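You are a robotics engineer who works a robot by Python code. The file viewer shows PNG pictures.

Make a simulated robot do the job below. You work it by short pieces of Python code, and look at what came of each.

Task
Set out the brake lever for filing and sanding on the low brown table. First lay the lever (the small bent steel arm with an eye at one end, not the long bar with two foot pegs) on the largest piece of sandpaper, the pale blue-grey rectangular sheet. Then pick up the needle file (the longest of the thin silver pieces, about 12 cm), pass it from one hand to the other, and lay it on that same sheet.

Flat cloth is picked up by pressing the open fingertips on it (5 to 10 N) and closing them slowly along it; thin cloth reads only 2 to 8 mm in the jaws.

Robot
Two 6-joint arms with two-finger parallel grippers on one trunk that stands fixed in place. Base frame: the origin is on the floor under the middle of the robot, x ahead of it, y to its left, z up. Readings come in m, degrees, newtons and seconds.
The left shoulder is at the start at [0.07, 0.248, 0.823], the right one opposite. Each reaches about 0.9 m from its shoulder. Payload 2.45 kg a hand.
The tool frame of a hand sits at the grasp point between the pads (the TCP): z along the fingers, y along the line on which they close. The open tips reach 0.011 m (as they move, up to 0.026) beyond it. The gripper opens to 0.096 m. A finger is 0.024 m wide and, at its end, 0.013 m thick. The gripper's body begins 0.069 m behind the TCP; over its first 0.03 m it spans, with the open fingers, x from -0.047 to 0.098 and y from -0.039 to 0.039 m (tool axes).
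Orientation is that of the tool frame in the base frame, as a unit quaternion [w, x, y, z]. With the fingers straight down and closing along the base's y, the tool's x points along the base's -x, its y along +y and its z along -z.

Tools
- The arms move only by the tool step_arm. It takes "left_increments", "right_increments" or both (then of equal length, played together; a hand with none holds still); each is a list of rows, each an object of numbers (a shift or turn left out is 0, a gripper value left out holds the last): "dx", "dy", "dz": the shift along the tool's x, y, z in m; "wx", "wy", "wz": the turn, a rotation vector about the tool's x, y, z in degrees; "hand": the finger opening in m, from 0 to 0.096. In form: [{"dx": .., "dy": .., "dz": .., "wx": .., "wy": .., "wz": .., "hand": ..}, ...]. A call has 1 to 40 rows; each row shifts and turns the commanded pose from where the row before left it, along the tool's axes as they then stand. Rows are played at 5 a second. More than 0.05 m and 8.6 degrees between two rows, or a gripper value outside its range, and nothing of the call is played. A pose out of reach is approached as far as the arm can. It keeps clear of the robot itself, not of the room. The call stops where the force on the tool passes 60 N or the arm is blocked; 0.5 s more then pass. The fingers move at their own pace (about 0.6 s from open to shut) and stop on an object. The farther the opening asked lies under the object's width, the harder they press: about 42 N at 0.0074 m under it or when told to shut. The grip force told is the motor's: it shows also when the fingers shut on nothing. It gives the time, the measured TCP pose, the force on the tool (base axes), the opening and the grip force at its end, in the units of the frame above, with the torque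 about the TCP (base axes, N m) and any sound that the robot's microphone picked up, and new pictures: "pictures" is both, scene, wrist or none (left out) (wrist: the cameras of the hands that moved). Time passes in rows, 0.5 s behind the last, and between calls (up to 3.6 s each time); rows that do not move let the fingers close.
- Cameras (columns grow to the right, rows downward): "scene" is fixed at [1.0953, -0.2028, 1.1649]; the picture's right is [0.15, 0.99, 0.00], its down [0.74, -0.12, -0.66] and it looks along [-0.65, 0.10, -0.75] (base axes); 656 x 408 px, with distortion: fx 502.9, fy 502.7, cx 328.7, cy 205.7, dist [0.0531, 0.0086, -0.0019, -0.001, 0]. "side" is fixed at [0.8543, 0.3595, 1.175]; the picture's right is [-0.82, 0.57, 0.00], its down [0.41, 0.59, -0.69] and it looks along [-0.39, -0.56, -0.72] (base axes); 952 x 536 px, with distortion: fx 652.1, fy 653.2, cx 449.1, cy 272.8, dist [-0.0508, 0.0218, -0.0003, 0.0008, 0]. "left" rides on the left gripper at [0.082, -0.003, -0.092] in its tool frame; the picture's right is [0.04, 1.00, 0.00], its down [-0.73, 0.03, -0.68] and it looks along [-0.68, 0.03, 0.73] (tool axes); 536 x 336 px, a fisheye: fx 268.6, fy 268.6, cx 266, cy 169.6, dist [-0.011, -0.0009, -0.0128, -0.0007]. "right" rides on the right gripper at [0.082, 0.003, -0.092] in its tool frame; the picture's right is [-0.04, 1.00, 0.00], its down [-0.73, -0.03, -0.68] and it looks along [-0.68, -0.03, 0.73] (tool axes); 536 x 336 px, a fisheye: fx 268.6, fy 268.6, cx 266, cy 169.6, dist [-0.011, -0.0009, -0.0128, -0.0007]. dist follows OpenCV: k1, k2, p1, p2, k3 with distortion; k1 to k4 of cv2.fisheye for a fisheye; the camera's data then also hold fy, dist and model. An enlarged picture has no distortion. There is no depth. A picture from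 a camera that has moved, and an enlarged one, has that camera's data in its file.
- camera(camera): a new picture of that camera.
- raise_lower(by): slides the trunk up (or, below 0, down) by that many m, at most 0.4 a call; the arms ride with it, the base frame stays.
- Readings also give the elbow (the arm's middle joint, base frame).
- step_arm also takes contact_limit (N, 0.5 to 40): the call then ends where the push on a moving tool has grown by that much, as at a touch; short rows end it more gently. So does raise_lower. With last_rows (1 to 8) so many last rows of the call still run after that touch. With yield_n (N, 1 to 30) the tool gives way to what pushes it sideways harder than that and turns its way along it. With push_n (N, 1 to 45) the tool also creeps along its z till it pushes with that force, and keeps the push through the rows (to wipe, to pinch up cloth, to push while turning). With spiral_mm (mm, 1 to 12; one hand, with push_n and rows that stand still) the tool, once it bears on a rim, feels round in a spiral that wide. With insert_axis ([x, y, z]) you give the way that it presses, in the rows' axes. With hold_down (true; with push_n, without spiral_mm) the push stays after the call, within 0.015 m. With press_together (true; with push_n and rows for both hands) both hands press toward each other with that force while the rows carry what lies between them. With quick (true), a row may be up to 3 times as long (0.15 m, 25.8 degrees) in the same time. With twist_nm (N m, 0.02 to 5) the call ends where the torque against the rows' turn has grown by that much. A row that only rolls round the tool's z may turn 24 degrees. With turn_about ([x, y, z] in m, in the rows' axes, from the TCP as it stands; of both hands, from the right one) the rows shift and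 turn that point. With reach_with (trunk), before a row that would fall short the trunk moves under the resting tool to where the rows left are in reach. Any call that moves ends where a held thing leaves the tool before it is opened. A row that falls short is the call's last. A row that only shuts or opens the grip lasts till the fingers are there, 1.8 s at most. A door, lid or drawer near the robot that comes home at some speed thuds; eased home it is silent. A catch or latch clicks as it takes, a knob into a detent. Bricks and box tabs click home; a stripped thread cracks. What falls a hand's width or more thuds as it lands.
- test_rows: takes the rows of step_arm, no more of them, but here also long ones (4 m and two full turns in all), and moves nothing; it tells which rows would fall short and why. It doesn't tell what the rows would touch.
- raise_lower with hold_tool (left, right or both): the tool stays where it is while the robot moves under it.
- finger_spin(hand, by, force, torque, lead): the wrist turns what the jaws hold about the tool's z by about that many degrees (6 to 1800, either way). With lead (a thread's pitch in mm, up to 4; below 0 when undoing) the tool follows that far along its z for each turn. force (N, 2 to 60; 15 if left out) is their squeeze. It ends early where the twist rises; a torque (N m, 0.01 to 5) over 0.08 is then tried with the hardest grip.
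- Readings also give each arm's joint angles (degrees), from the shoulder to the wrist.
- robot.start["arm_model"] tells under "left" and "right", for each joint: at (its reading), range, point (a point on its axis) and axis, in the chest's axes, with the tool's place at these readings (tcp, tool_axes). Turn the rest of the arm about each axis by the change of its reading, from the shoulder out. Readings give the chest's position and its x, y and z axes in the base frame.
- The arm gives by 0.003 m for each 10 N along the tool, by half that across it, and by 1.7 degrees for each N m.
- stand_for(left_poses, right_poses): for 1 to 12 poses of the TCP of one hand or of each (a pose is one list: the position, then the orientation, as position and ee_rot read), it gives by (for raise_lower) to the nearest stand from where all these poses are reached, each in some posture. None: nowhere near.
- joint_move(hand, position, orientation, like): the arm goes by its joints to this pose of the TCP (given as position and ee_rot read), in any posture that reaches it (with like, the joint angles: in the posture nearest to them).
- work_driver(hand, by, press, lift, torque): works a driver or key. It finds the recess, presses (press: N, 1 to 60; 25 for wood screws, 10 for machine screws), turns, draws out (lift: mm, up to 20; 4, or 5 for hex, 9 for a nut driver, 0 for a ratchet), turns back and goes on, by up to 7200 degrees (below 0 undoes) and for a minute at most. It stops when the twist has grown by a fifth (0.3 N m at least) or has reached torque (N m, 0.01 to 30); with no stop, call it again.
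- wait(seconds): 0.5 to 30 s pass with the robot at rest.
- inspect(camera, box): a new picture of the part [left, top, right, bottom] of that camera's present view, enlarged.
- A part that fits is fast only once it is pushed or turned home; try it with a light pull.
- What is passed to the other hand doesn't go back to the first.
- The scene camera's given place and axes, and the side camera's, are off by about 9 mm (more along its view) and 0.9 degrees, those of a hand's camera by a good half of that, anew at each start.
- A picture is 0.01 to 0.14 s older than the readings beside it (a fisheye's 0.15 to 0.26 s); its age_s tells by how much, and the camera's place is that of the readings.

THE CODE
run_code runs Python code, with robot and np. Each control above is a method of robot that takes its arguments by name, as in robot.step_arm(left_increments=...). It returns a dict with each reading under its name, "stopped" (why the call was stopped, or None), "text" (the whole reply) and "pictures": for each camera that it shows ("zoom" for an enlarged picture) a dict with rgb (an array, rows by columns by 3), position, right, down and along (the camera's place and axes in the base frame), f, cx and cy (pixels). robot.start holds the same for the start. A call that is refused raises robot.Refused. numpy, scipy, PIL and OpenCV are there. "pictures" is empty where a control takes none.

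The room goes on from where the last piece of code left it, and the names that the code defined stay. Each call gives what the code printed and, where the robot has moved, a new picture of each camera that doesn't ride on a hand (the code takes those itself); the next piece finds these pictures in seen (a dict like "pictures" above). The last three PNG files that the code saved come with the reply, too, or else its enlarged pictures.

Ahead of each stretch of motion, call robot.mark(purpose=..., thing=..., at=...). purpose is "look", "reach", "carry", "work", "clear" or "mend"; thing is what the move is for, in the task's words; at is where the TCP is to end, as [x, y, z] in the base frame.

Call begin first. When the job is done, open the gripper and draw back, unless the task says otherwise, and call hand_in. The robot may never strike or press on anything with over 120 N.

Request:
begin()

```text
The code runs in /workdir/runs/start0.
time_s: 0.0
left_position: [0.564, 0.2477, 0.6341]
left_ee_rot: [0.0, 0.0, 1.0, 0.002]
left_force: [-0.1, -0.4, -0.6]
left_torque: [0.0, -0.01, -0.02]
left_opening: 0.0961
left_finger_force: 0.1
left_joint angles: [136.6, 0.0, 0.0, 100.3, 0.0, -36.1, 0.0]
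left_elbow: [0.3505, 0.2474, 1.0737]
right_position: [0.5111, -0.4326, 0.6349]
right_ee_rot: [0.0, 0.001, 1.0, -0.001]
right_force: [0.2, 0.3, -0.4]
right_torque: [-0.02, 0.02, 0.01]
right_opening: 0.0957
right_finger_force: 0.0
right_joint angles: [143.6, 33.8, 0.0, 103.8, -41.4, -42.5, 11.3]
right_elbow: [0.2783, -0.4551, 1.0561]
trunk travel left (down, up): [-0.308, 0.532]
chest position: [0.0036, -0.0007, 0.8239]
chest axes: [[1.0, 0.0, -0.0039], [0.0, 1.0, 0.001], [0.0039, -0.001, 1.0]]
at 0 s; pictures: scene, side
```

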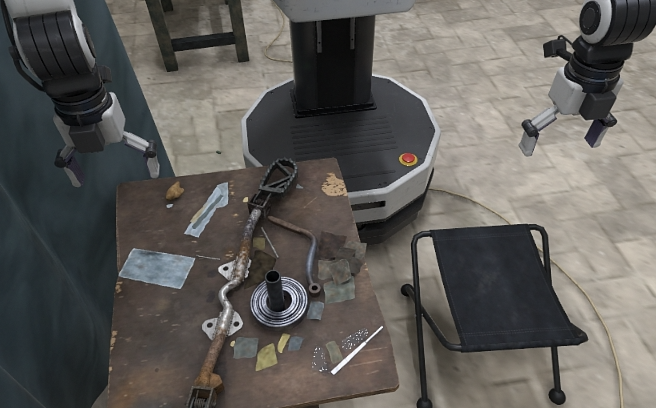

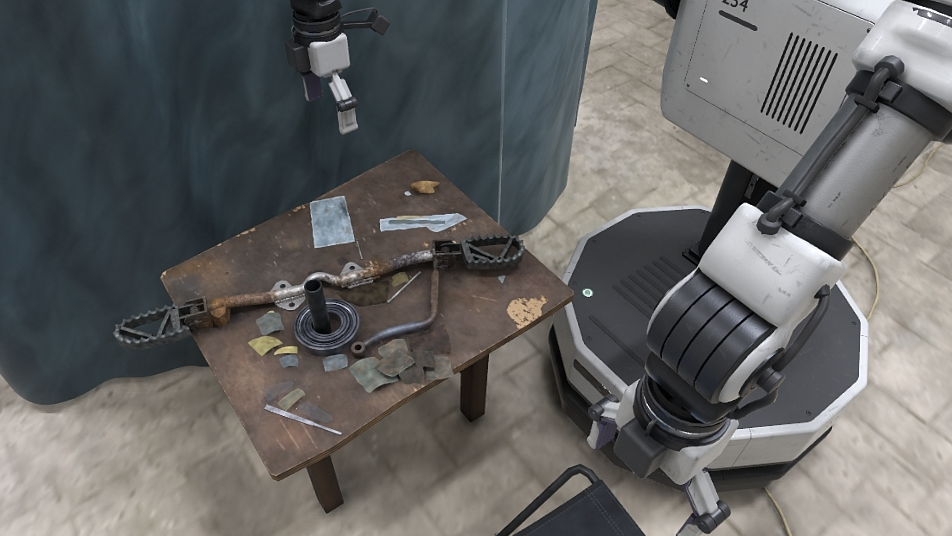

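```python
import json, cv2
from PIL import Image
print(robot.start.keys())
print(json.dumps(robot.start['arm_model'], default=str)[:4000])
for k,p in robot.start['pictures'].items():
    print(k,{a:b for a,b in p.items() if a!='rgb'})
z1=robot.inspect(camera='scene',box=[90,140,410,408])
print(z1['text'])
p=z1['pictures']['zoom']; print({a:b for a,b in p.items() if a!='rgb'},p['rgb'].shape)
z2=robot.inspect(camera='side',box=[100,130,600,500])
p=z2['pictures']['zoom']; print({a:b for a,b in p.items() if a!='rgb'},p['rgb'].shape)
```

```text
dict_keys(['stopped', 'text', 'time_s', 'left_position', 'left_ee_rot', 'left_force', 'left_torque', 'left_opening', 'left_finger_force', 'left_joint angles', 'left_elbow', 'right_position', 'right_ee_rot', 'right_force', 'right_torque', 'right_opening', 'right_finger_force', 'right_joint angles', 'right_elbow', 'trunk travel left (down, up)', 'chest position', 'chest axes', 'pictures', 'arm_model'])
{"left": {"at": [136.59, 0.01, 0.0, 100.31, -0.01, -36.1, 0.0], "range": [[-66.0, 170.0], [-23.0, 147.0], [0.0, 0.0], [2.0, 144.0], [-164.0, 164.0], [-115.0, 115.0], [-172.0, 172.0]], "point": [[0.0668, 0.1767, 0.0003], [0.0668, 0.249, 0.0003], [0.1439, 0.2491, 0.0825], [0.3466, 0.2493, 0.2531], [0.4307, 0.2493, 0.1915], [0.5566, 0.2491, 0.0214], [0.557, 0.249, -0.0336]], "axis": [[0.0, -1.0, 0.001], [-0.7291, 0.0007, 0.6844], [0.0, 0.0, 0.0], [-0.0001, 1.0, -0.0011], [-0.5949, 0.0008, 0.8038], [0.0, -1.0, 0.001], [-0.0071, 0.001, 1.0]], "slides": [false, false, false, false, false, false, false], "tcp": [0.5581, 0.2489, -0.1852], "tool_axes": [[-1.0, 0.0, -0.0071], [0.0, 1.0, -0.001], [0.0071, -0.001, -1.0]]}, "right": {"at": [143.6, 33.77, 0.0, 103.8, -41.42, -42.45, 11.32], "range": [[-66.0, 170.0], [-23.0, 147.0], [0.0, 0.0], [2.0, 144.0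], [-164.0, 164.0], [-115.0, 115.0], [-172.0, 172.0]], "point": [[0.0668, -0.1751, 0.0007], [0.0668, -0.2474, 0.0008], [0.1221, -0.31, 0.0765], [0.2762, -0.4561, 0.2348], [0.3633, -0.4597, 0.1776], [0.5045, -0.4318, 0.0225], [0.5048, -0.4318, -0.0325]], "axis": [[0.0, -1.0, 0.001], [0.8072, -0.0006, -0.5902], [0.0, 0.0, 0.0], [0.3281, 0.8317, 0.4479], [0.6669, 0.1319, -0.7334], [0.1965, -0.9805, 0.0025], [0.007, -0.0011, -1.0]], "slides": [false, false, false, false, false, false, false], "tcp": [0.5059, -0.432, -0.1841], "tool_axes": [[-1.0, -0.0002, -0.007], [-0.0002, 1.0, -0.0011], [0.007, -0.0011, -1.0]]}}
scene {'position': array([ 1.0953, -0.2028,  1.1649]), 'right': array([0.1538, 0.9881, 0.    ]), 'down': array([ 0.7407, -0.1153, -0.6618]), 'along': array([-0.654 ,  0.1018, -0.7497]), 'f': 502.9, 'cx': 328.7, 'cy': 205.7, 'fy': 502.7, 'dist': array([ 0.0531,  0.0086, -0.0019, -0.001 ,  0.    ]), 'model': 'radial', 'age_s': 0.016}
right {'position': array([ 0.4285, -0.4304,  0.7259]), 'right': array([0.0398, 0.9992, 0.001 ]), 'down': array([ 0.733 , -0.0299,  0.6796]), 'along': array([ 0.679 , -0.0263, -0.7336]), 'f': 268.6, 'cx': 266.0, 'cy': 169.6, 'fy': 268.6, 'dist': array([-0.011 , -0.0009, -0.0128, -0.0007]), 'model': 'fisheye', 'age_s': 0.209}
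left {'position': array([0.4821, 0.2448, 0.7269]), 'right': array([-0.0399,  0.9992,  0.0018]), 'down': array([0.734 , 0.0281, 0.6786]), 'along': array([ 0.678 ,  0.0284, -0.7345]), 'f': 268.6, 'cx': 266.0, 'cy': 169.6, 'fy': 268.6, 'dist': array([-0.011 , -0.0009, -0.0128, -0.0007]), 'model': 'fisheye', 'age_s': 0.209}
side {'position': array([0.8543, 0.3595, 1.175 ]), 'right': array([-0.8196,  0.5729,  0.    ]), 'down': array([ 0.415 ,  0.5938, -0.6894]), 'along': array([-0.3949, -0.565 , -0.7244]), 'f': 652.1, 'cx': 449.1, 'cy': 272.8, 'fy': 653.2, 'dist': array([-0.0508,  0.0218, -0.0003,  0.0008,  0.    ]), 'model': 'radial', 'age_s': 0.021}
1.55 times; it has an f, cx and cy of its own
{'position': array([ 1.0953, -0.2028,  1.1649]), 'right': array([0.1538, 0.9881, 0.    ]), 'down': array([ 0.7407, -0.1153, -0.6618]), 'along': array([-0.654 ,  0.1018, -0.7497]), 'f': 777.1, 'cx': 447.0, 'cy': 101.1, 'age_s': 0.016} (412, 656, 3)
{'position': array([0.8543, 0.3595, 1.175 ]), 'right': array([-0.8196,  0.5729,  0.    ]), 'down': array([ 0.415 ,  0.5938, -0.6894]), 'along': array([-0.3949, -0.565 , -0.7244]), 'f': 930.9, 'cx': 621.4, 'cy': 206.5, 'age_s': 0.021} (537, 952, 3)
at 0 s; pictures: 002_zoom.png, 003_zoom.png
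```

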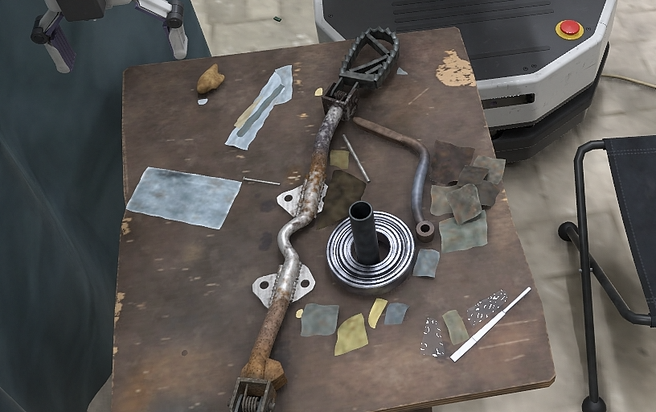

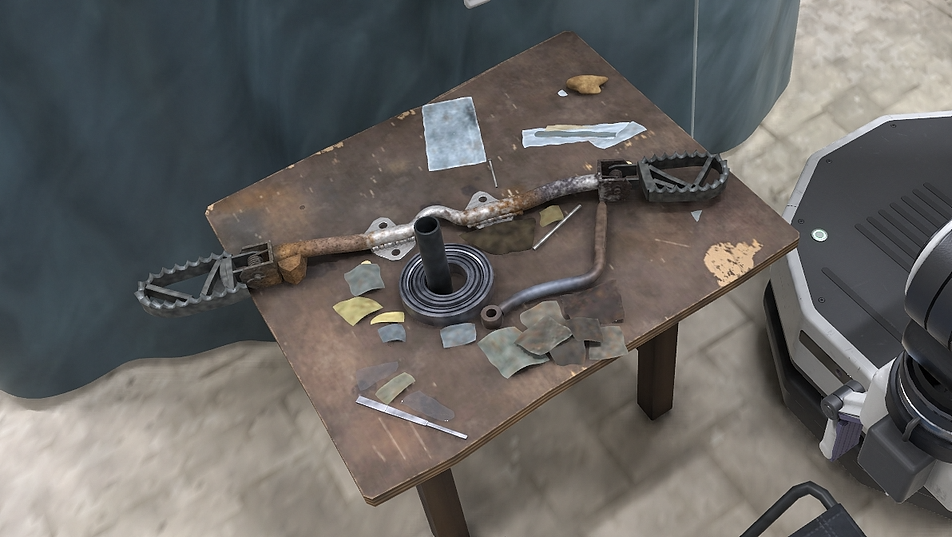

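```python
def save(p,name,s=1):
    im=Image.fromarray(p['rgb'])
    if s!=1: im=im.resize((int(im.width*s),int(im.height*s)),Image.LANCZOS)
    im.save(name)
Z={}
Z['sc_lever']=robot.inspect(camera='scene',box=[230,200,380,310])['pictures']['zoom']
Z['sd_lever']=robot.inspect(camera='side',box=[290,240,500,380])['pictures']['zoom']
Z['r0']=robot.camera(camera='right')['pictures']['right']
save(Z['sc_lever'],'a.png',1.5);save(Z['sd_lever'],'b.png');save(Z['r0'],'c.png',2)
for k in Z: print(k,Z[k]['rgb'].shape,Z[k]['f'],Z[k]['cx'],Z[k]['cy'])
```

```text
sc_lever (412, 656, 3) 1884.6 416.3 21.1
sd_lever (537, 952, 3) 2492.9 684.2 125.4
r0 (336, 536, 3) 268.6 266.0 169.6
at 0 s; pictures: a.png, b.png, c.png
```

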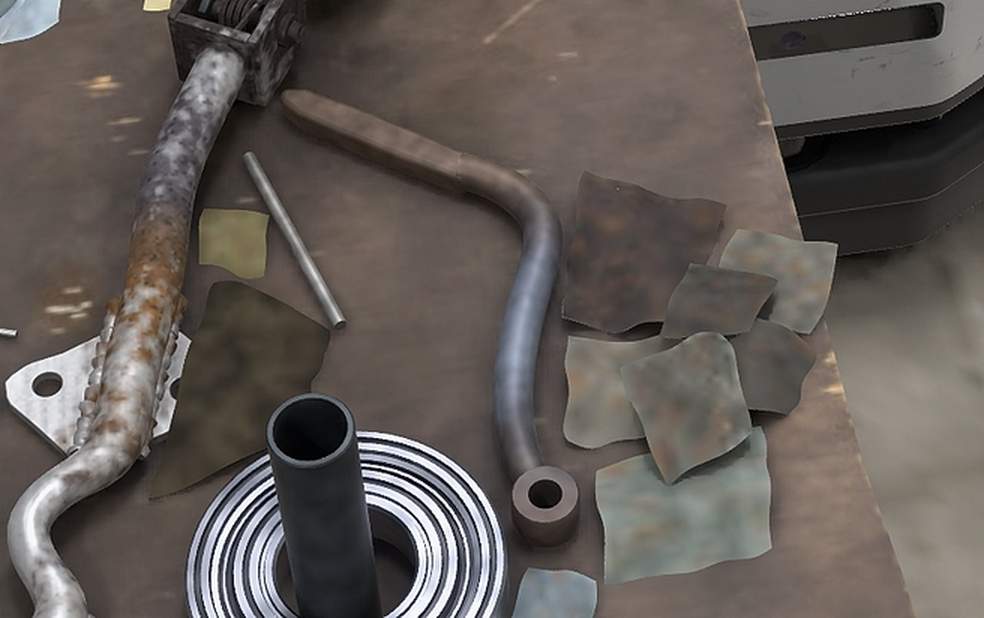

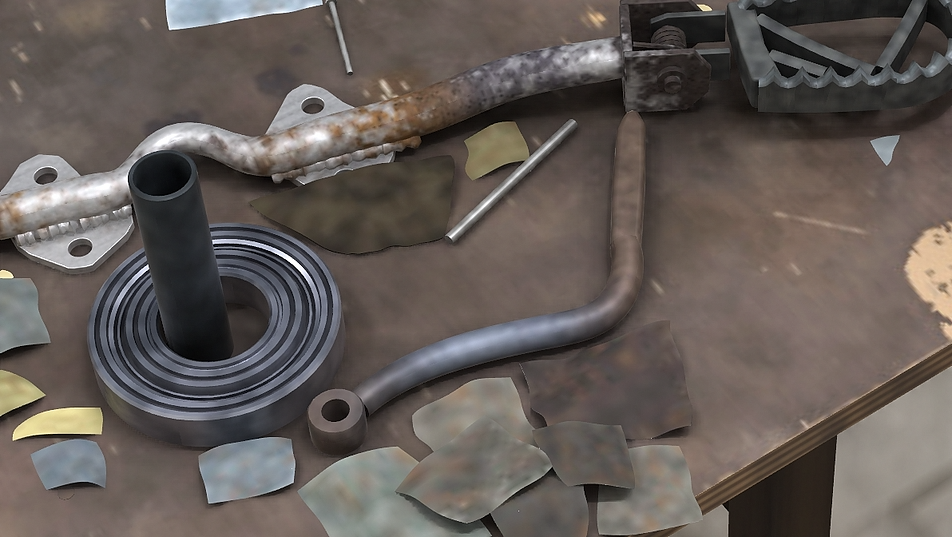

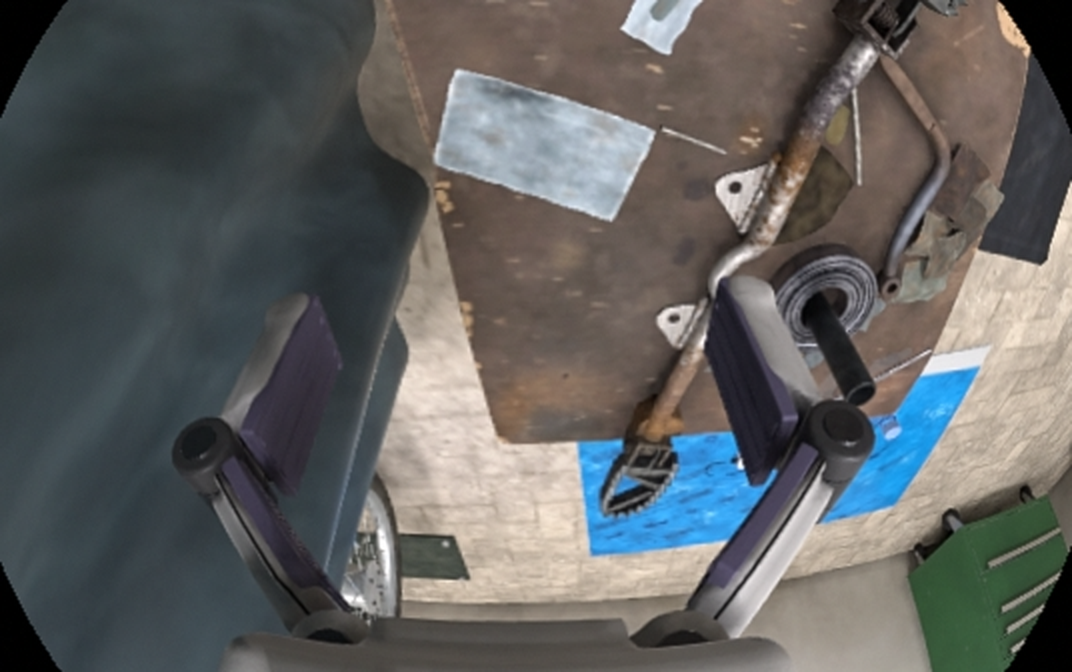

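```python
Z['sc_sheet']=robot.inspect(camera='scene',box=[100,215,250,320])['pictures']['zoom']
Z['sd_sheet']=robot.inspect(camera='side',box=[250,170,440,290])['pictures']['zoom']
Z['r_sheet']=robot.inspect(camera='right',box=[200,10,400,135])['pictures']['zoom']
save(Z['sc_sheet'],'a.png',1.5);save(Z['sd_sheet'],'b.png');save(Z['r_sheet'],'c.png',2)
for k in Z: print(k,Z[k]['rgb'].shape,Z[k]['f'],Z[k]['cx'],Z[k]['cy'],Z[k]['along'])
```

```text
sc_lever (412, 656, 3) 1884.6 416.3 21.1 [-0.654   0.1018 -0.7497]
sd_lever (537, 952, 3) 2492.9 684.2 125.4 [-0.3949 -0.565  -0.7244]
r0 (336, 536, 3) 268.6 266.0 169.6 [ 0.679  -0.0263 -0.7336]
sc_sheet (412, 656, 3) 1977.9 926.2 -36.8 [-0.654   0.1018 -0.7497]
sd_sheet (537, 952, 3) 2905.1 942.6 459.8 [-0.3949 -0.565  -0.7244]
r_sheet (536, 536, 3) 576.8 166.2 525.5 [ 0.679  -0.0263 -0.7336]
at 0 s; pictures: a.png, b.png, c.png
```

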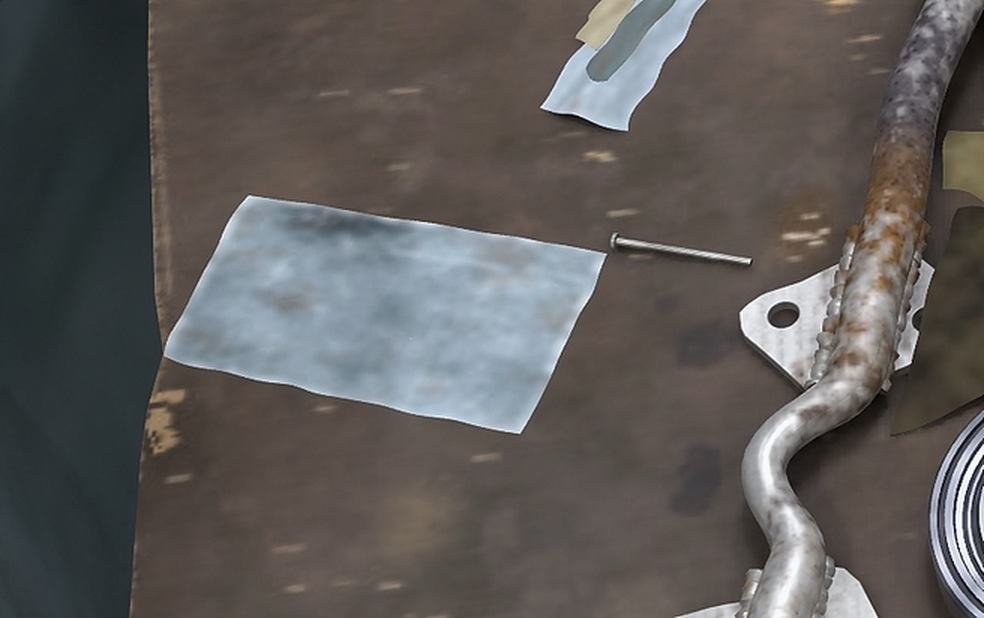

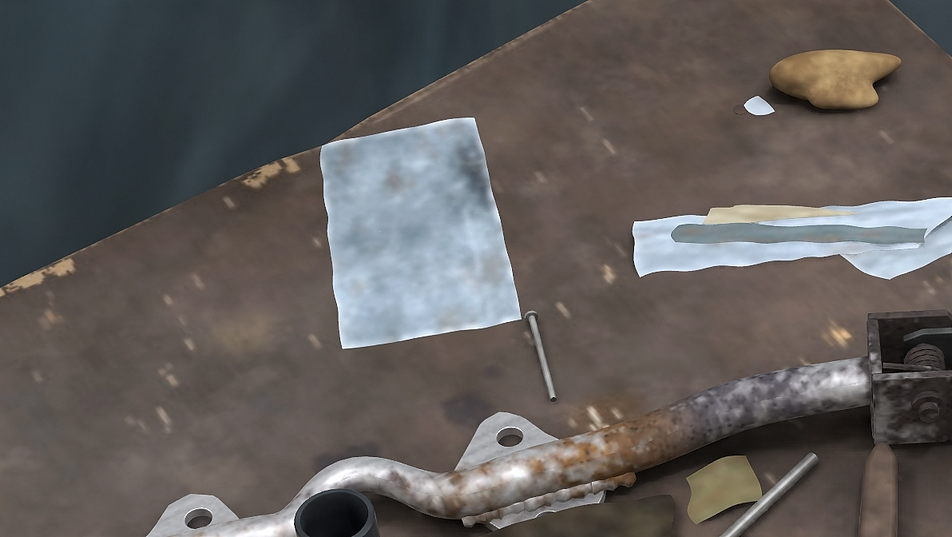

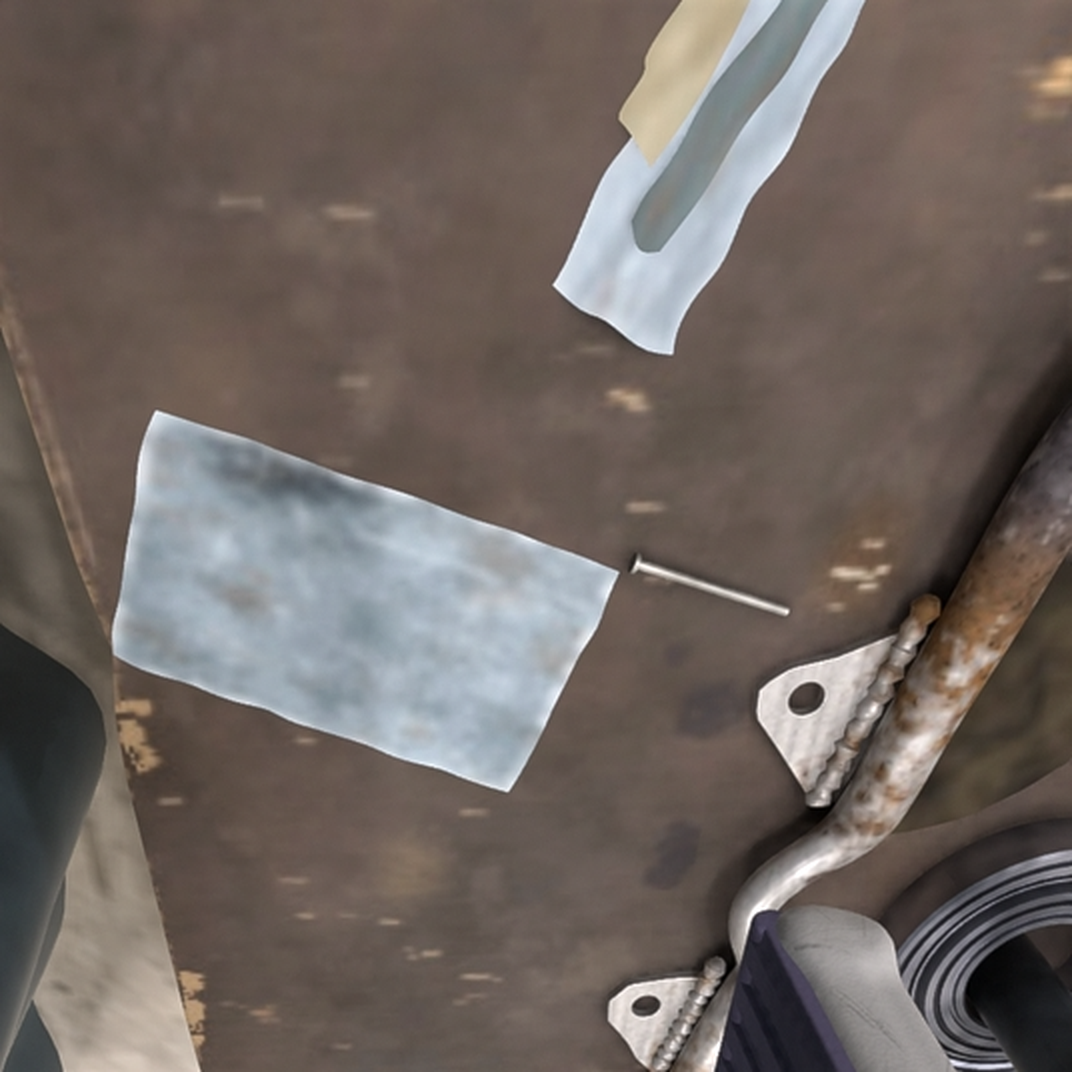

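```python
Z['sc_file']=robot.inspect(camera='scene',box=[295,310,405,390])['pictures']['zoom']
Z['sd_file']=robot.inspect(camera='side',box=[225,370,385,460])['pictures']['zoom']
Z['l0']=robot.camera(camera='left')['pictures']['left']
save(Z['sc_file'],'a.png',1.5);save(Z['sd_file'],'b.png');save(Z['l0'],'c.png',2)
```

```text
at 0 s; pictures: a.png, b.png, c.png
```

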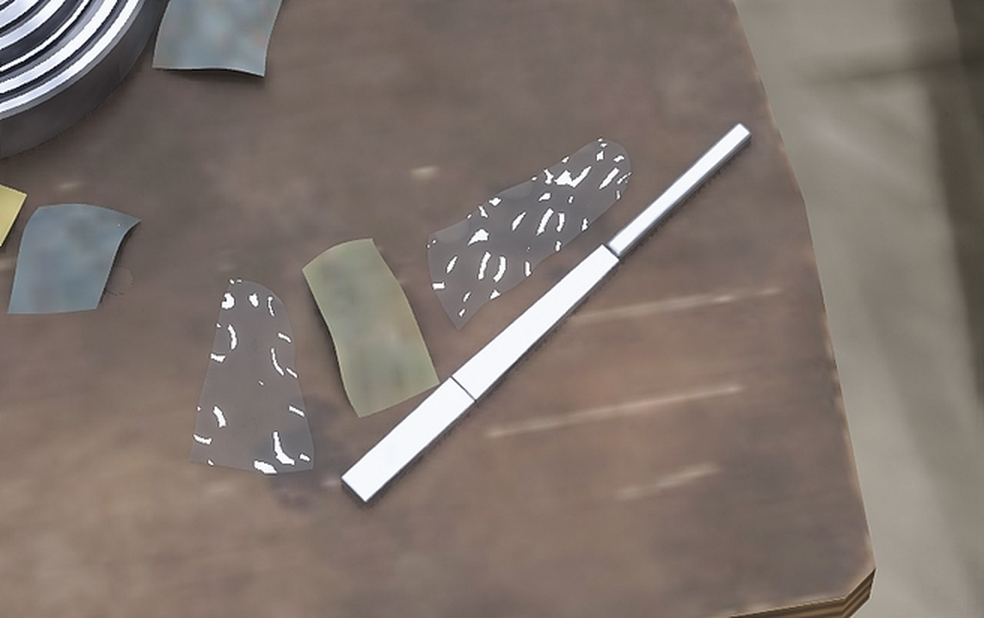

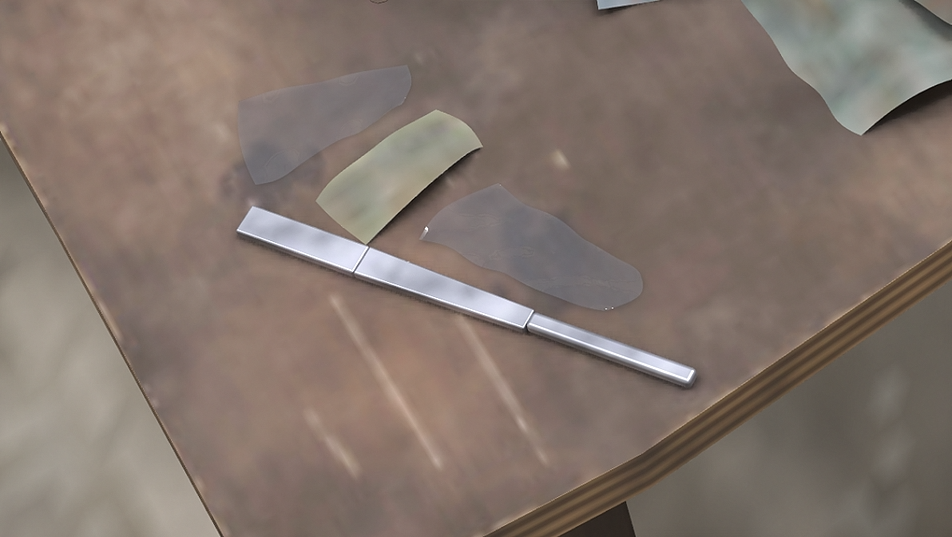

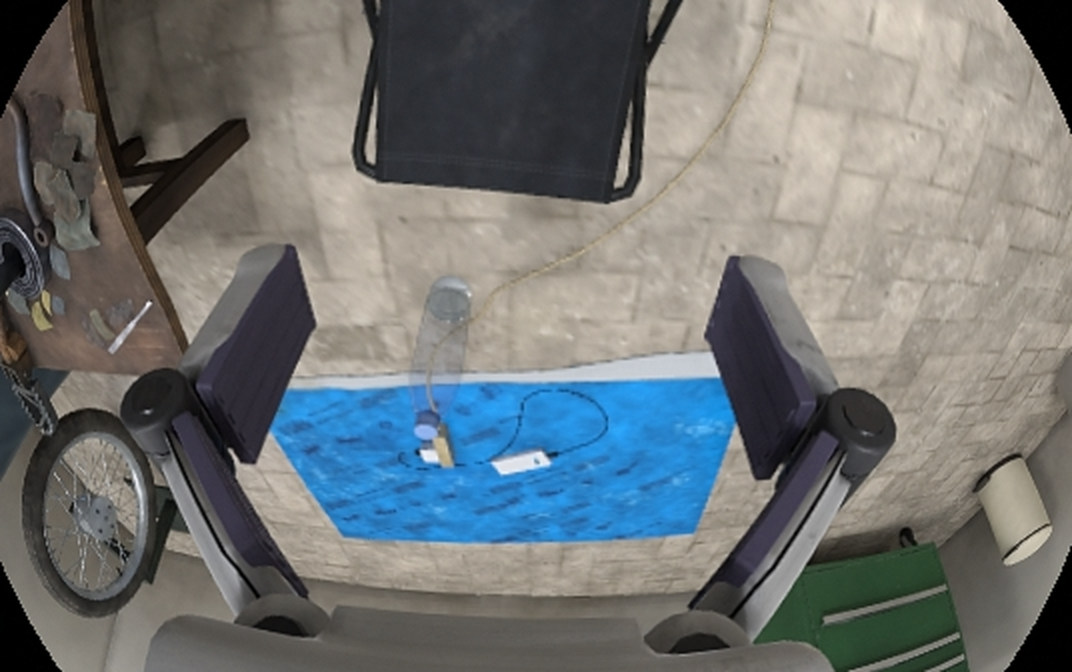

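```python
Z['r_lever']=robot.inspect(camera='right',box=[385,15,505,165])['pictures']['zoom']
Z['l_file']=robot.inspect(camera='left',box=[10,120,100,200])['pictures']['zoom']
Z['l_lever']=robot.inspect(camera='left',box=[0,40,80,140])['pictures']['zoom']
save(Z['r_lever'],'a.png',2);save(Z['l_file'],'b.png',2);save(Z['l_lever'],'c.png',2)
for k in Z: print(k,Z[k]['rgb'].shape,Z[k]['f'],Z[k]['cx'],Z[k]['cy'],Z[k]['along'])
```

```text
sc_lever (412, 656, 3) 1884.6 416.3 21.1 [-0.654   0.1018 -0.7497]
sd_lever (537, 952, 3) 2492.9 684.2 125.4 [-0.3949 -0.565  -0.7244]
r0 (336, 536, 3) 268.6 266.0 169.6 [ 0.679  -0.0263 -0.7336]
sc_sheet (412, 656, 3) 1977.9 926.2 -36.8 [-0.654   0.1018 -0.7497]
sd_sheet (537, 952, 3) 2905.1 942.6 459.8 [-0.3949 -0.565  -0.7244]
r_sheet (536, 536, 3) 576.8 166.2 525.5 [ 0.679  -0.0263 -0.7336]
sc_file (412, 656, 3) 2612.6 217.5 -541.3 [-0.654   0.1018 -0.7497]
sd_file (537, 952, 3) 3823.1 1328.1 -570.3 [-0.3949 -0.565  -0.7244]
l0 (336, 536, 3) 268.6 266.0 169.6 [ 0.678   0.0284 -0.7345]
r_lever (536, 536, 3) 451.8 -215.0 514.8 [ 0.679  -0.0263 -0.7336]
l_file (536, 536, 3) 671.5 1016.5 307.0 [ 0.678   0.0284 -0.7345]
l_lever (536, 536, 3) 266.6 571.5 571.5 [ 0.678   0.0284 -0.7345]
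at 0 s; pictures: a.png, b.png, c.png
```

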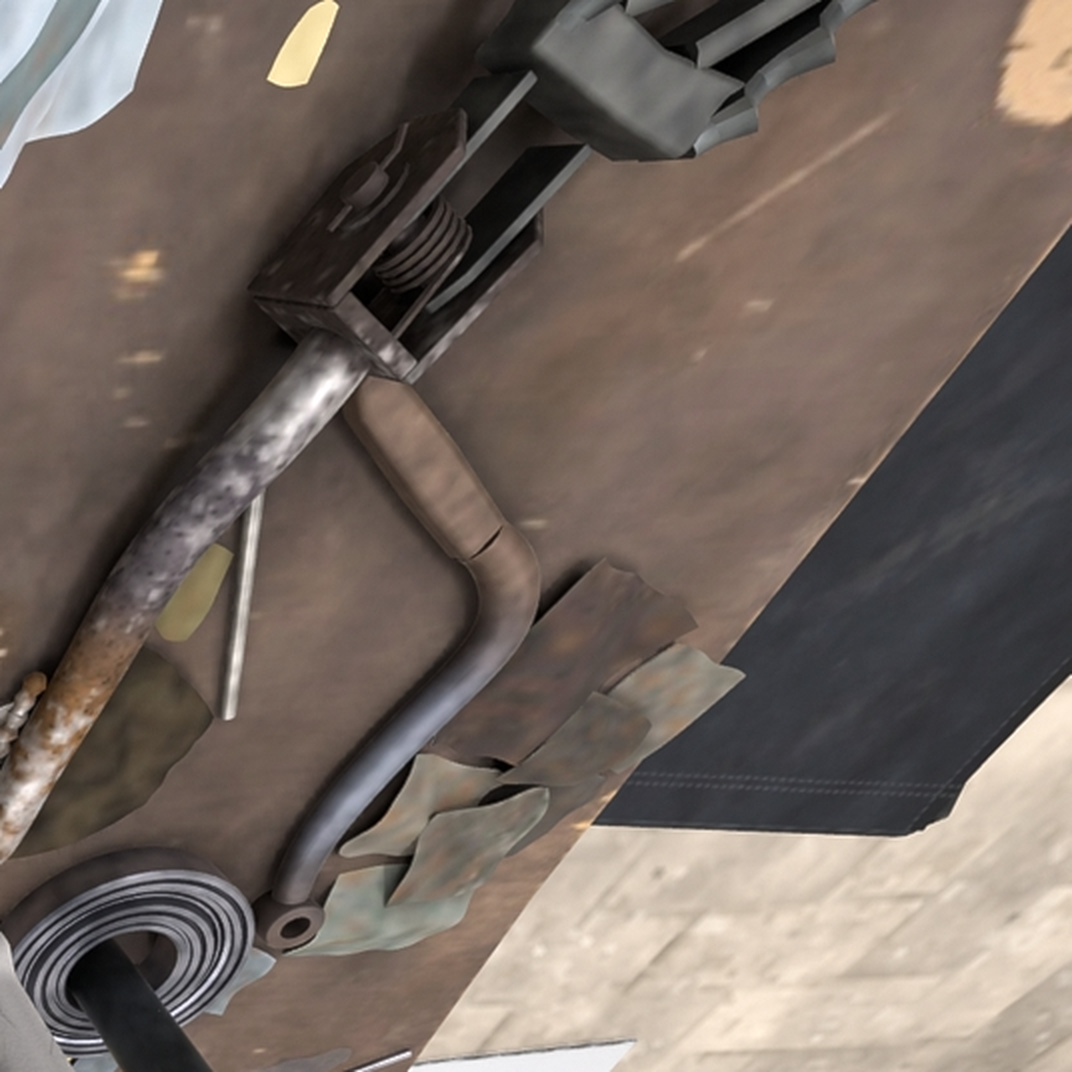

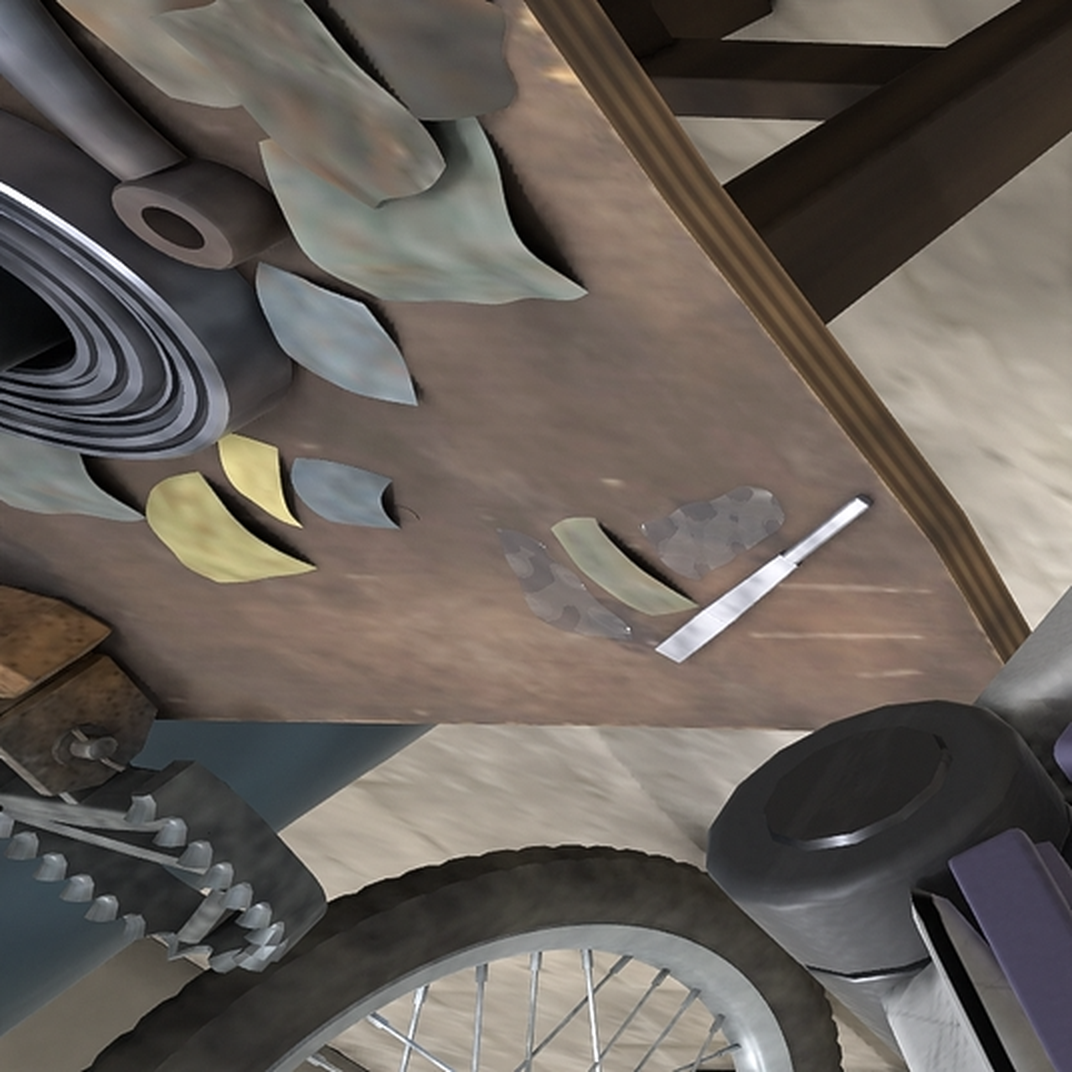

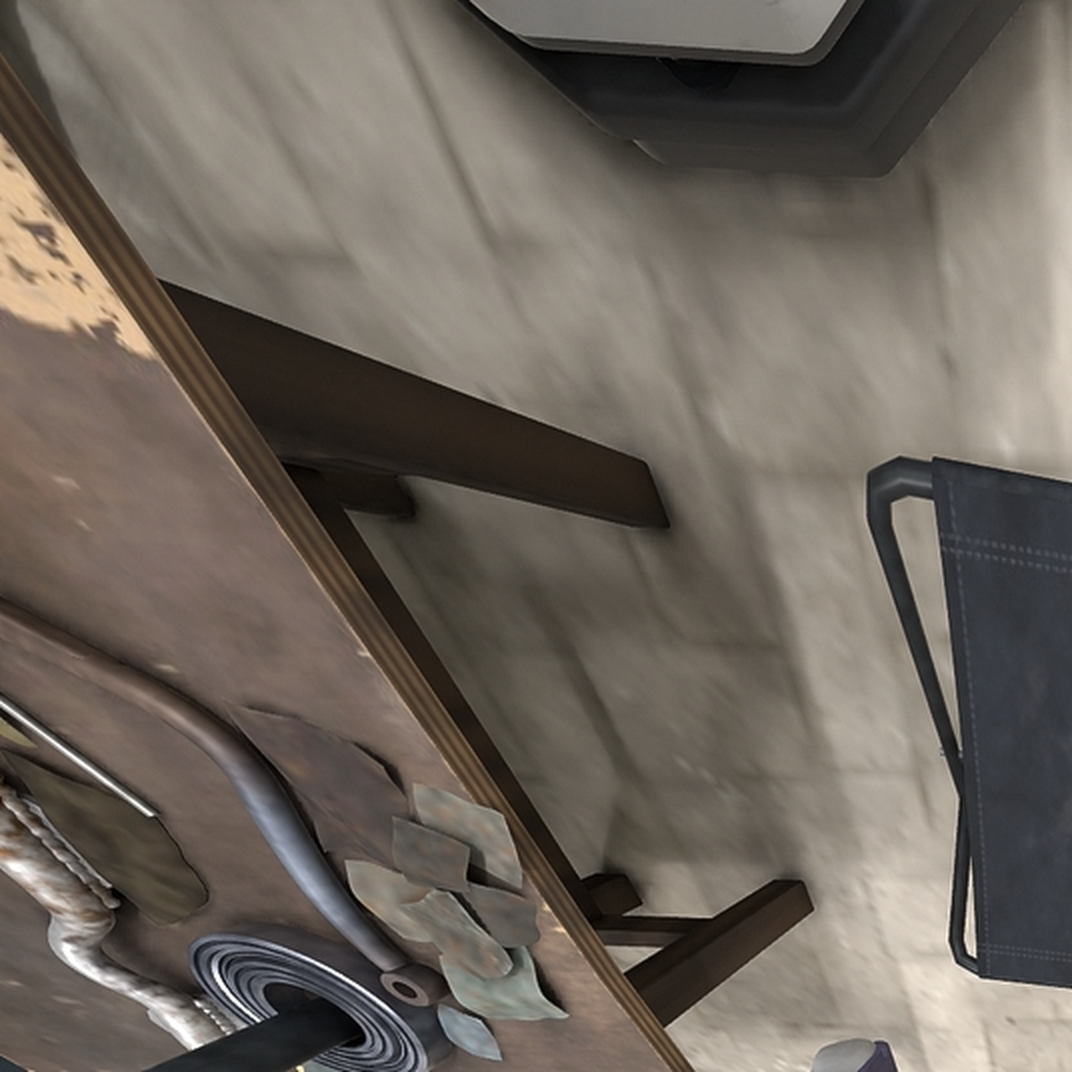

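```python
from scipy.spatial.transform import Rotation as Rot
from scipy.optimize import least_squares
np.set_printoptions(precision=4,suppress=True,linewidth=160)
def q2R(q): return Rot.from_quat([q[1],q[2],q[3],q[0]]).as_matrix()
def R2q(R):
    q=Rot.from_matrix(R).as_quat(); return [float(q[3]),float(q[0]),float(q[1]),float(q[2])]
SC={}  # display scale
def camof(k): return {'sc':'scene','sd':'side','r':'right','l':'left'}[k.split('_')[0]]
def scl(k): return SC.get(k,{'scene':1.5,'side':1,'right':2,'left':2}[camof(k)])
OBS={
'A':dict(sc_sheet=(249,196),sd_sheet=(474,118),r_sheet=(157,411)),
'B':dict(sc_sheet=(607,254),sd_sheet=(521,319),r_sheet=(618,572)),
'C':dict(sc_sheet=(521,433),sd_sheet=(342,348),r_sheet=(509,791)),
'D':dict(sc_sheet=(164,355),sd_sheet=(321,146),r_sheet=(113,652)),
'nailtip':dict(sc_sheet=(752,262),sd_sheet=(554,400),r_sheet=(789,612)),
'nailhead':dict(sc_sheet=(614,241),sd_sheet=(531,315),r_sheet=(636,564)),
'hole1':dict(sc_sheet=(783,314),sd_sheet=(510,436),r_sheet=(806,697),sc_lever=(47,384),sd_lever=(312,105)),
'hole2':dict(sd_sheet=(198,518),r_sheet=(646,1005)),
'st1':dict(sc_sheet=(540,107),sd_sheet=(634,222),r_sheet=(553,285)),
'st2':dict(sc_sheet=(628,130),sd_sheet=(639,277),r_sheet=(673,354)),
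'eye':dict(sc_lever=(545,493),sd_lever=(335,410),r_lever=(295,928),l_file=(172,228),l_lever=(406,989)),
'fn':dict(sc_file=(744,129),sd_file=(692,374),l_file=(862,501)),
'fw1':dict(sc_file=(343,479),sd_file=(253,207),l_file=(656,649)),
'fw2':dict(sc_file=(366,501),sd_file=(237,232),l_file=(679,661)),
'fstep':dict(sc_file=(611,250),sd_file=(530,319),l_file=(788,561)),
'gcorner':dict(sc_lever=(771,549),sd_file=(862,135),l_file=(587,292),l_lever=(568,1016)),
'rodend':dict(sc_lever=(339,324),sd_lever=(450,238),r_lever=(229,716),l_lever=(153,812)),
'rodend2':dict(sc_lever=(249,156),sd_lever=(574,123)),
'yg':dict(sc_file=(439,384),sd_file=(367,244),l_file=(697,605)),
'pile':dict(sc_lever=(837,244),sd_lever=(702,518),r_lever=(745,673),l_lever=(503,813)),
'brown':dict(sc_lever=(585,171),sd_lever=(668,320),r_lever=(605,559),l_lever=(232,706)),
'tube':dict(sc_lever=(311,429),sd_lever=(162,175)),
'ltip':dict(sc_lever=(282,97),sd_lever=(633,113)),
}
CAMS=['scene','side','right','left']
CORR={c:np.zeros(6) for c in CAMS}
def campose(p,c,corr=None):
    d=(CORR if corr is None else corr)[c]
    R=np.array([p['right'],p['down'],p['along']]).T
    U,_,V=np.linalg.svd(R);R=U@V
    return np.array(p['position'])+R@d[:3], R@Rot.from_rotvec(d[3:]).as_matrix()
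def proj(k,X,corr=None):
    p=Z[k];o,R=campose(p,camof(k),corr);v=(np.array(X)-o)@R
    u=np.stack([p['f']*v[...,0]/v[...,2]+p['cx'],p['f']*v[...,1]/v[...,2]+p['cy']],-1)
    return (u+0.5)*scl(k)-0.5
def ray(k,uv):
    p=Z[k];o,R=campose(p,camof(k));u=(np.array(uv,float)+0.5)/scl(k)-0.5
    d=R@np.array([(u[0]-p['cx'])/p['f'],(u[1]-p['cy'])/p['f'],1]);return o,d/np.linalg.norm(d)
def tri(ob):
    A=np.zeros((3,3));b=np.zeros(3)
    for k,uv in ob.items():
        o,d=ray(k,uv);M=np.eye(3)-np.outer(d,d);A+=M;b+=M@o
    return np.linalg.solve(A,b)
def onz(k,uv,z):
    o,d=ray(k,uv);return o+d*(z-o[2])/d[2]
def BA(extra=None):
    global CORR,P
    names=list(OBS)
    x0=np.concatenate([CORR[c] for c in CAMS]+[tri(OBS[n]) for n in names])
    def res(x):
        corr={c:x[6*i:6*i+6] for i,c in enumerate(CAMS)};r=[]
        for c in CAMS:
            s=1 if c in('scene','side') else 0.55
            r+=list(corr[c][:3]/(np.array([.004,.004,.007])*s))+list(corr[c][3:]/(np.radians(0.52)*s))
        PP={n:x[24+3*i:27+3*i] for i,n in enumerate(names)}
        for n in names:
            for k,uv in OBS[n].items():
                r+=list((proj(k,PP[n],corr)-uv)/2.0)
        if extra: r+=extra(PP,corr)
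        return np.array(r)
    s=least_squares(res,x0,loss='soft_l1',f_scale=2,x_scale=0.01)
    CORR={c:s.x[6*i:6*i+6] for i,c in enumerate(CAMS)}
    P={n:s.x[24+3*i:27+3*i] for i,n in enumerate(names)}
    cov=np.linalg.inv(s.jac.T@s.jac)
    for c in CAMS: print(c,CORR[c][:3]*1000,np.degrees(CORR[c][3:]))
    for i,n in enumerate(names): print(n,P[n],np.sqrt(np.diag(cov))[24+3*i:27+3*i],[round(float(np.linalg.norm(proj(k,P[n])-uv)),1) for k,uv in OBS[n].items()])
BA()
```

```text
scene [ 1.7625  0.6389 -4.2942] [ 0.2137 -0.4256  0.5327]
side [ 1.3061 -3.4253  5.045 ] [-0.3163 -0.0125  0.0726]
right [-0.0644 -1.2117 -1.0315] [ 0.1111  0.0213 -0.0029]
left [0.117  1.1824 3.2575] [ 0.0001  0.0687 -0.1181]
A [ 0.4963 -0.4729  0.4335] [0.0026 0.0025 0.0033] [0.5, 0.8, 0.2]
B [ 0.5369 -0.363   0.4332] [0.0025 0.0022 0.003 ] [0.6, 0.6, 0.8]
C [ 0.5975 -0.3865  0.4334] [0.0026 0.0023 0.003 ] [0.4, 0.6, 0.2]
D [ 0.5525 -0.4926  0.4331] [0.0027 0.0026 0.0032] [0.5, 0.9, 0.3]
nailtip [ 0.5482 -0.3188  0.4345] [0.0025 0.0021 0.0029] [0.6, 0.8, 0.4]
nailhead [ 0.5341 -0.3599  0.436 ] [0.0025 0.0022 0.003 ] [1.5, 0.7, 0.9]
hole1 [ 0.5705 -0.3098  0.4367] [0.0025 0.0021 0.0029] [0.3, 0.4, 0.3, 0.5, 0.8]
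hole2 [ 0.6768 -0.3369  0.4369] [0.0026 0.0022 0.0029] [0.2, 0.2]
st1 [ 0.4756 -0.3848  0.4333] [0.0025 0.0022 0.0031] [0.4, 0.5, 0.2]
st2 [ 0.4896 -0.3571  0.4334] [0.0025 0.0022 0.003 ] [0.3, 0.5, 0.1]
eye [ 0.6422 -0.1624  0.4469] [0.0024 0.0019 0.0028] [0.9, 1.1, 0.9, 0.8, 1.6]
fn [ 0.7241 -0.0642  0.4352] [0.0025 0.002  0.0027] [0.4, 1.1, 0.7]
fw1 [ 0.7843 -0.1574  0.4347] [0.0027 0.002  0.0028] [0.3, 1.0, 1.2]
fw2 [ 0.7896 -0.1537  0.4347] [0.0027 0.002  0.0028] [0.9, 0.8, 0.3]
fstep [ 0.7464 -0.0965  0.4354] [0.0026 0.002  0.0027] [1.5, 0.7, 1.0]
gcorner [ 0.6631 -0.0974  0.433 ] [0.0025 0.0019 0.0027] [1.5, 1.7, 1.0, 1.7]
rodend [ 0.5614 -0.2175  0.4356] [0.0024 0.002  0.0029] [1.3, 0.5, 1.7, 2.8]
rodend2 [ 0.4879 -0.2411  0.4354] [0.0026 0.0021 0.0032] [0.2, 0.2]
yg [ 0.7673 -0.1356  0.4329] [0.0026 0.002  0.0028] [0.8, 0.6, 0.9]
pile [ 0.555  -0.0551  0.4334] [0.0024 0.0019 0.0029] [1.9, 1.4, 0.4, 2.1]
brown [ 0.517  -0.1314  0.4394] [0.0024 0.002  0.0028] [2.3, 1.9, 1.9, 3.4]
tube [ 0.6652 -0.2259  0.5308] [0.0024 0.0019 0.0027] [0.8, 1.1]
ltip [ 0.4677 -0.2281  0.44  ] [0.0026 0.0021 0.0033] [0.5, 0.7]
at 0 s; pictures: none, as the robot has not moved
```

```python
Z['sc_all']=z1['pictures']['zoom'];Z['sd_all']=z2['pictures']['zoom']
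def ortho(k,x0,x1,y0,y1,z,res=0.0005,grid=0.02):
    # picture right = +y, down = +x
    xs=np.arange(x0,x1,res);ys=np.arange(y0,y1,res)
    X,Y=np.meshgrid(xs,ys,indexing='ij')
    uv=(proj(k,np.stack([X,Y,np.full_like(X,z)],-1))+0.5)/scl(k)-0.5
    im=cv2.remap(Z[k]['rgb'],uv[...,0].astype('f'),uv[...,1].astype('f'),cv2.INTER_CUBIC).copy()
    if grid:
        ov=im.copy()
        for x in np.arange(np.ceil(x0/grid)*grid,x1,grid):
            r=int(round((x-x0)/res));cv2.line(ov,(0,r),(im.shape[1],r),(255,255,0),1)
        for y in np.arange(np.ceil(y0/grid)*grid,y1,grid):
            c=int(round((y-y0)/res));cv2.line(ov,(c,0),(c,im.shape[0]),(255,255,0),1)
        im=cv2.addWeighted(im,0.8,ov,0.2,0)
        for x in np.arange(np.ceil(x0/grid)*grid,x1,grid):
            cv2.putText(im,'%.2f'%x,(0,int(round((x-x0)/res))),0,0.35,(255,255,0),1)
        for y in np.arange(np.ceil(y0/grid)*grid,y1,grid):
            cv2.putText(im,'%.2f'%y,(int(round((y-y0)/res))-16,10),0,0.33,(255,255,0),1)
    return im
Image.fromarray(ortho('sc_all',0.3,0.86,-0.56,0,0.433)).save('a.png')
Image.fromarray(np.hstack([ortho(k,0.44,0.68,-0.26,-0.1,0.440,res=0.0003) for k in('sc_lever','sd_lever','r_lever')])).save('b.png')
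```

```text
at 0 s; pictures: a.png, b.png
```

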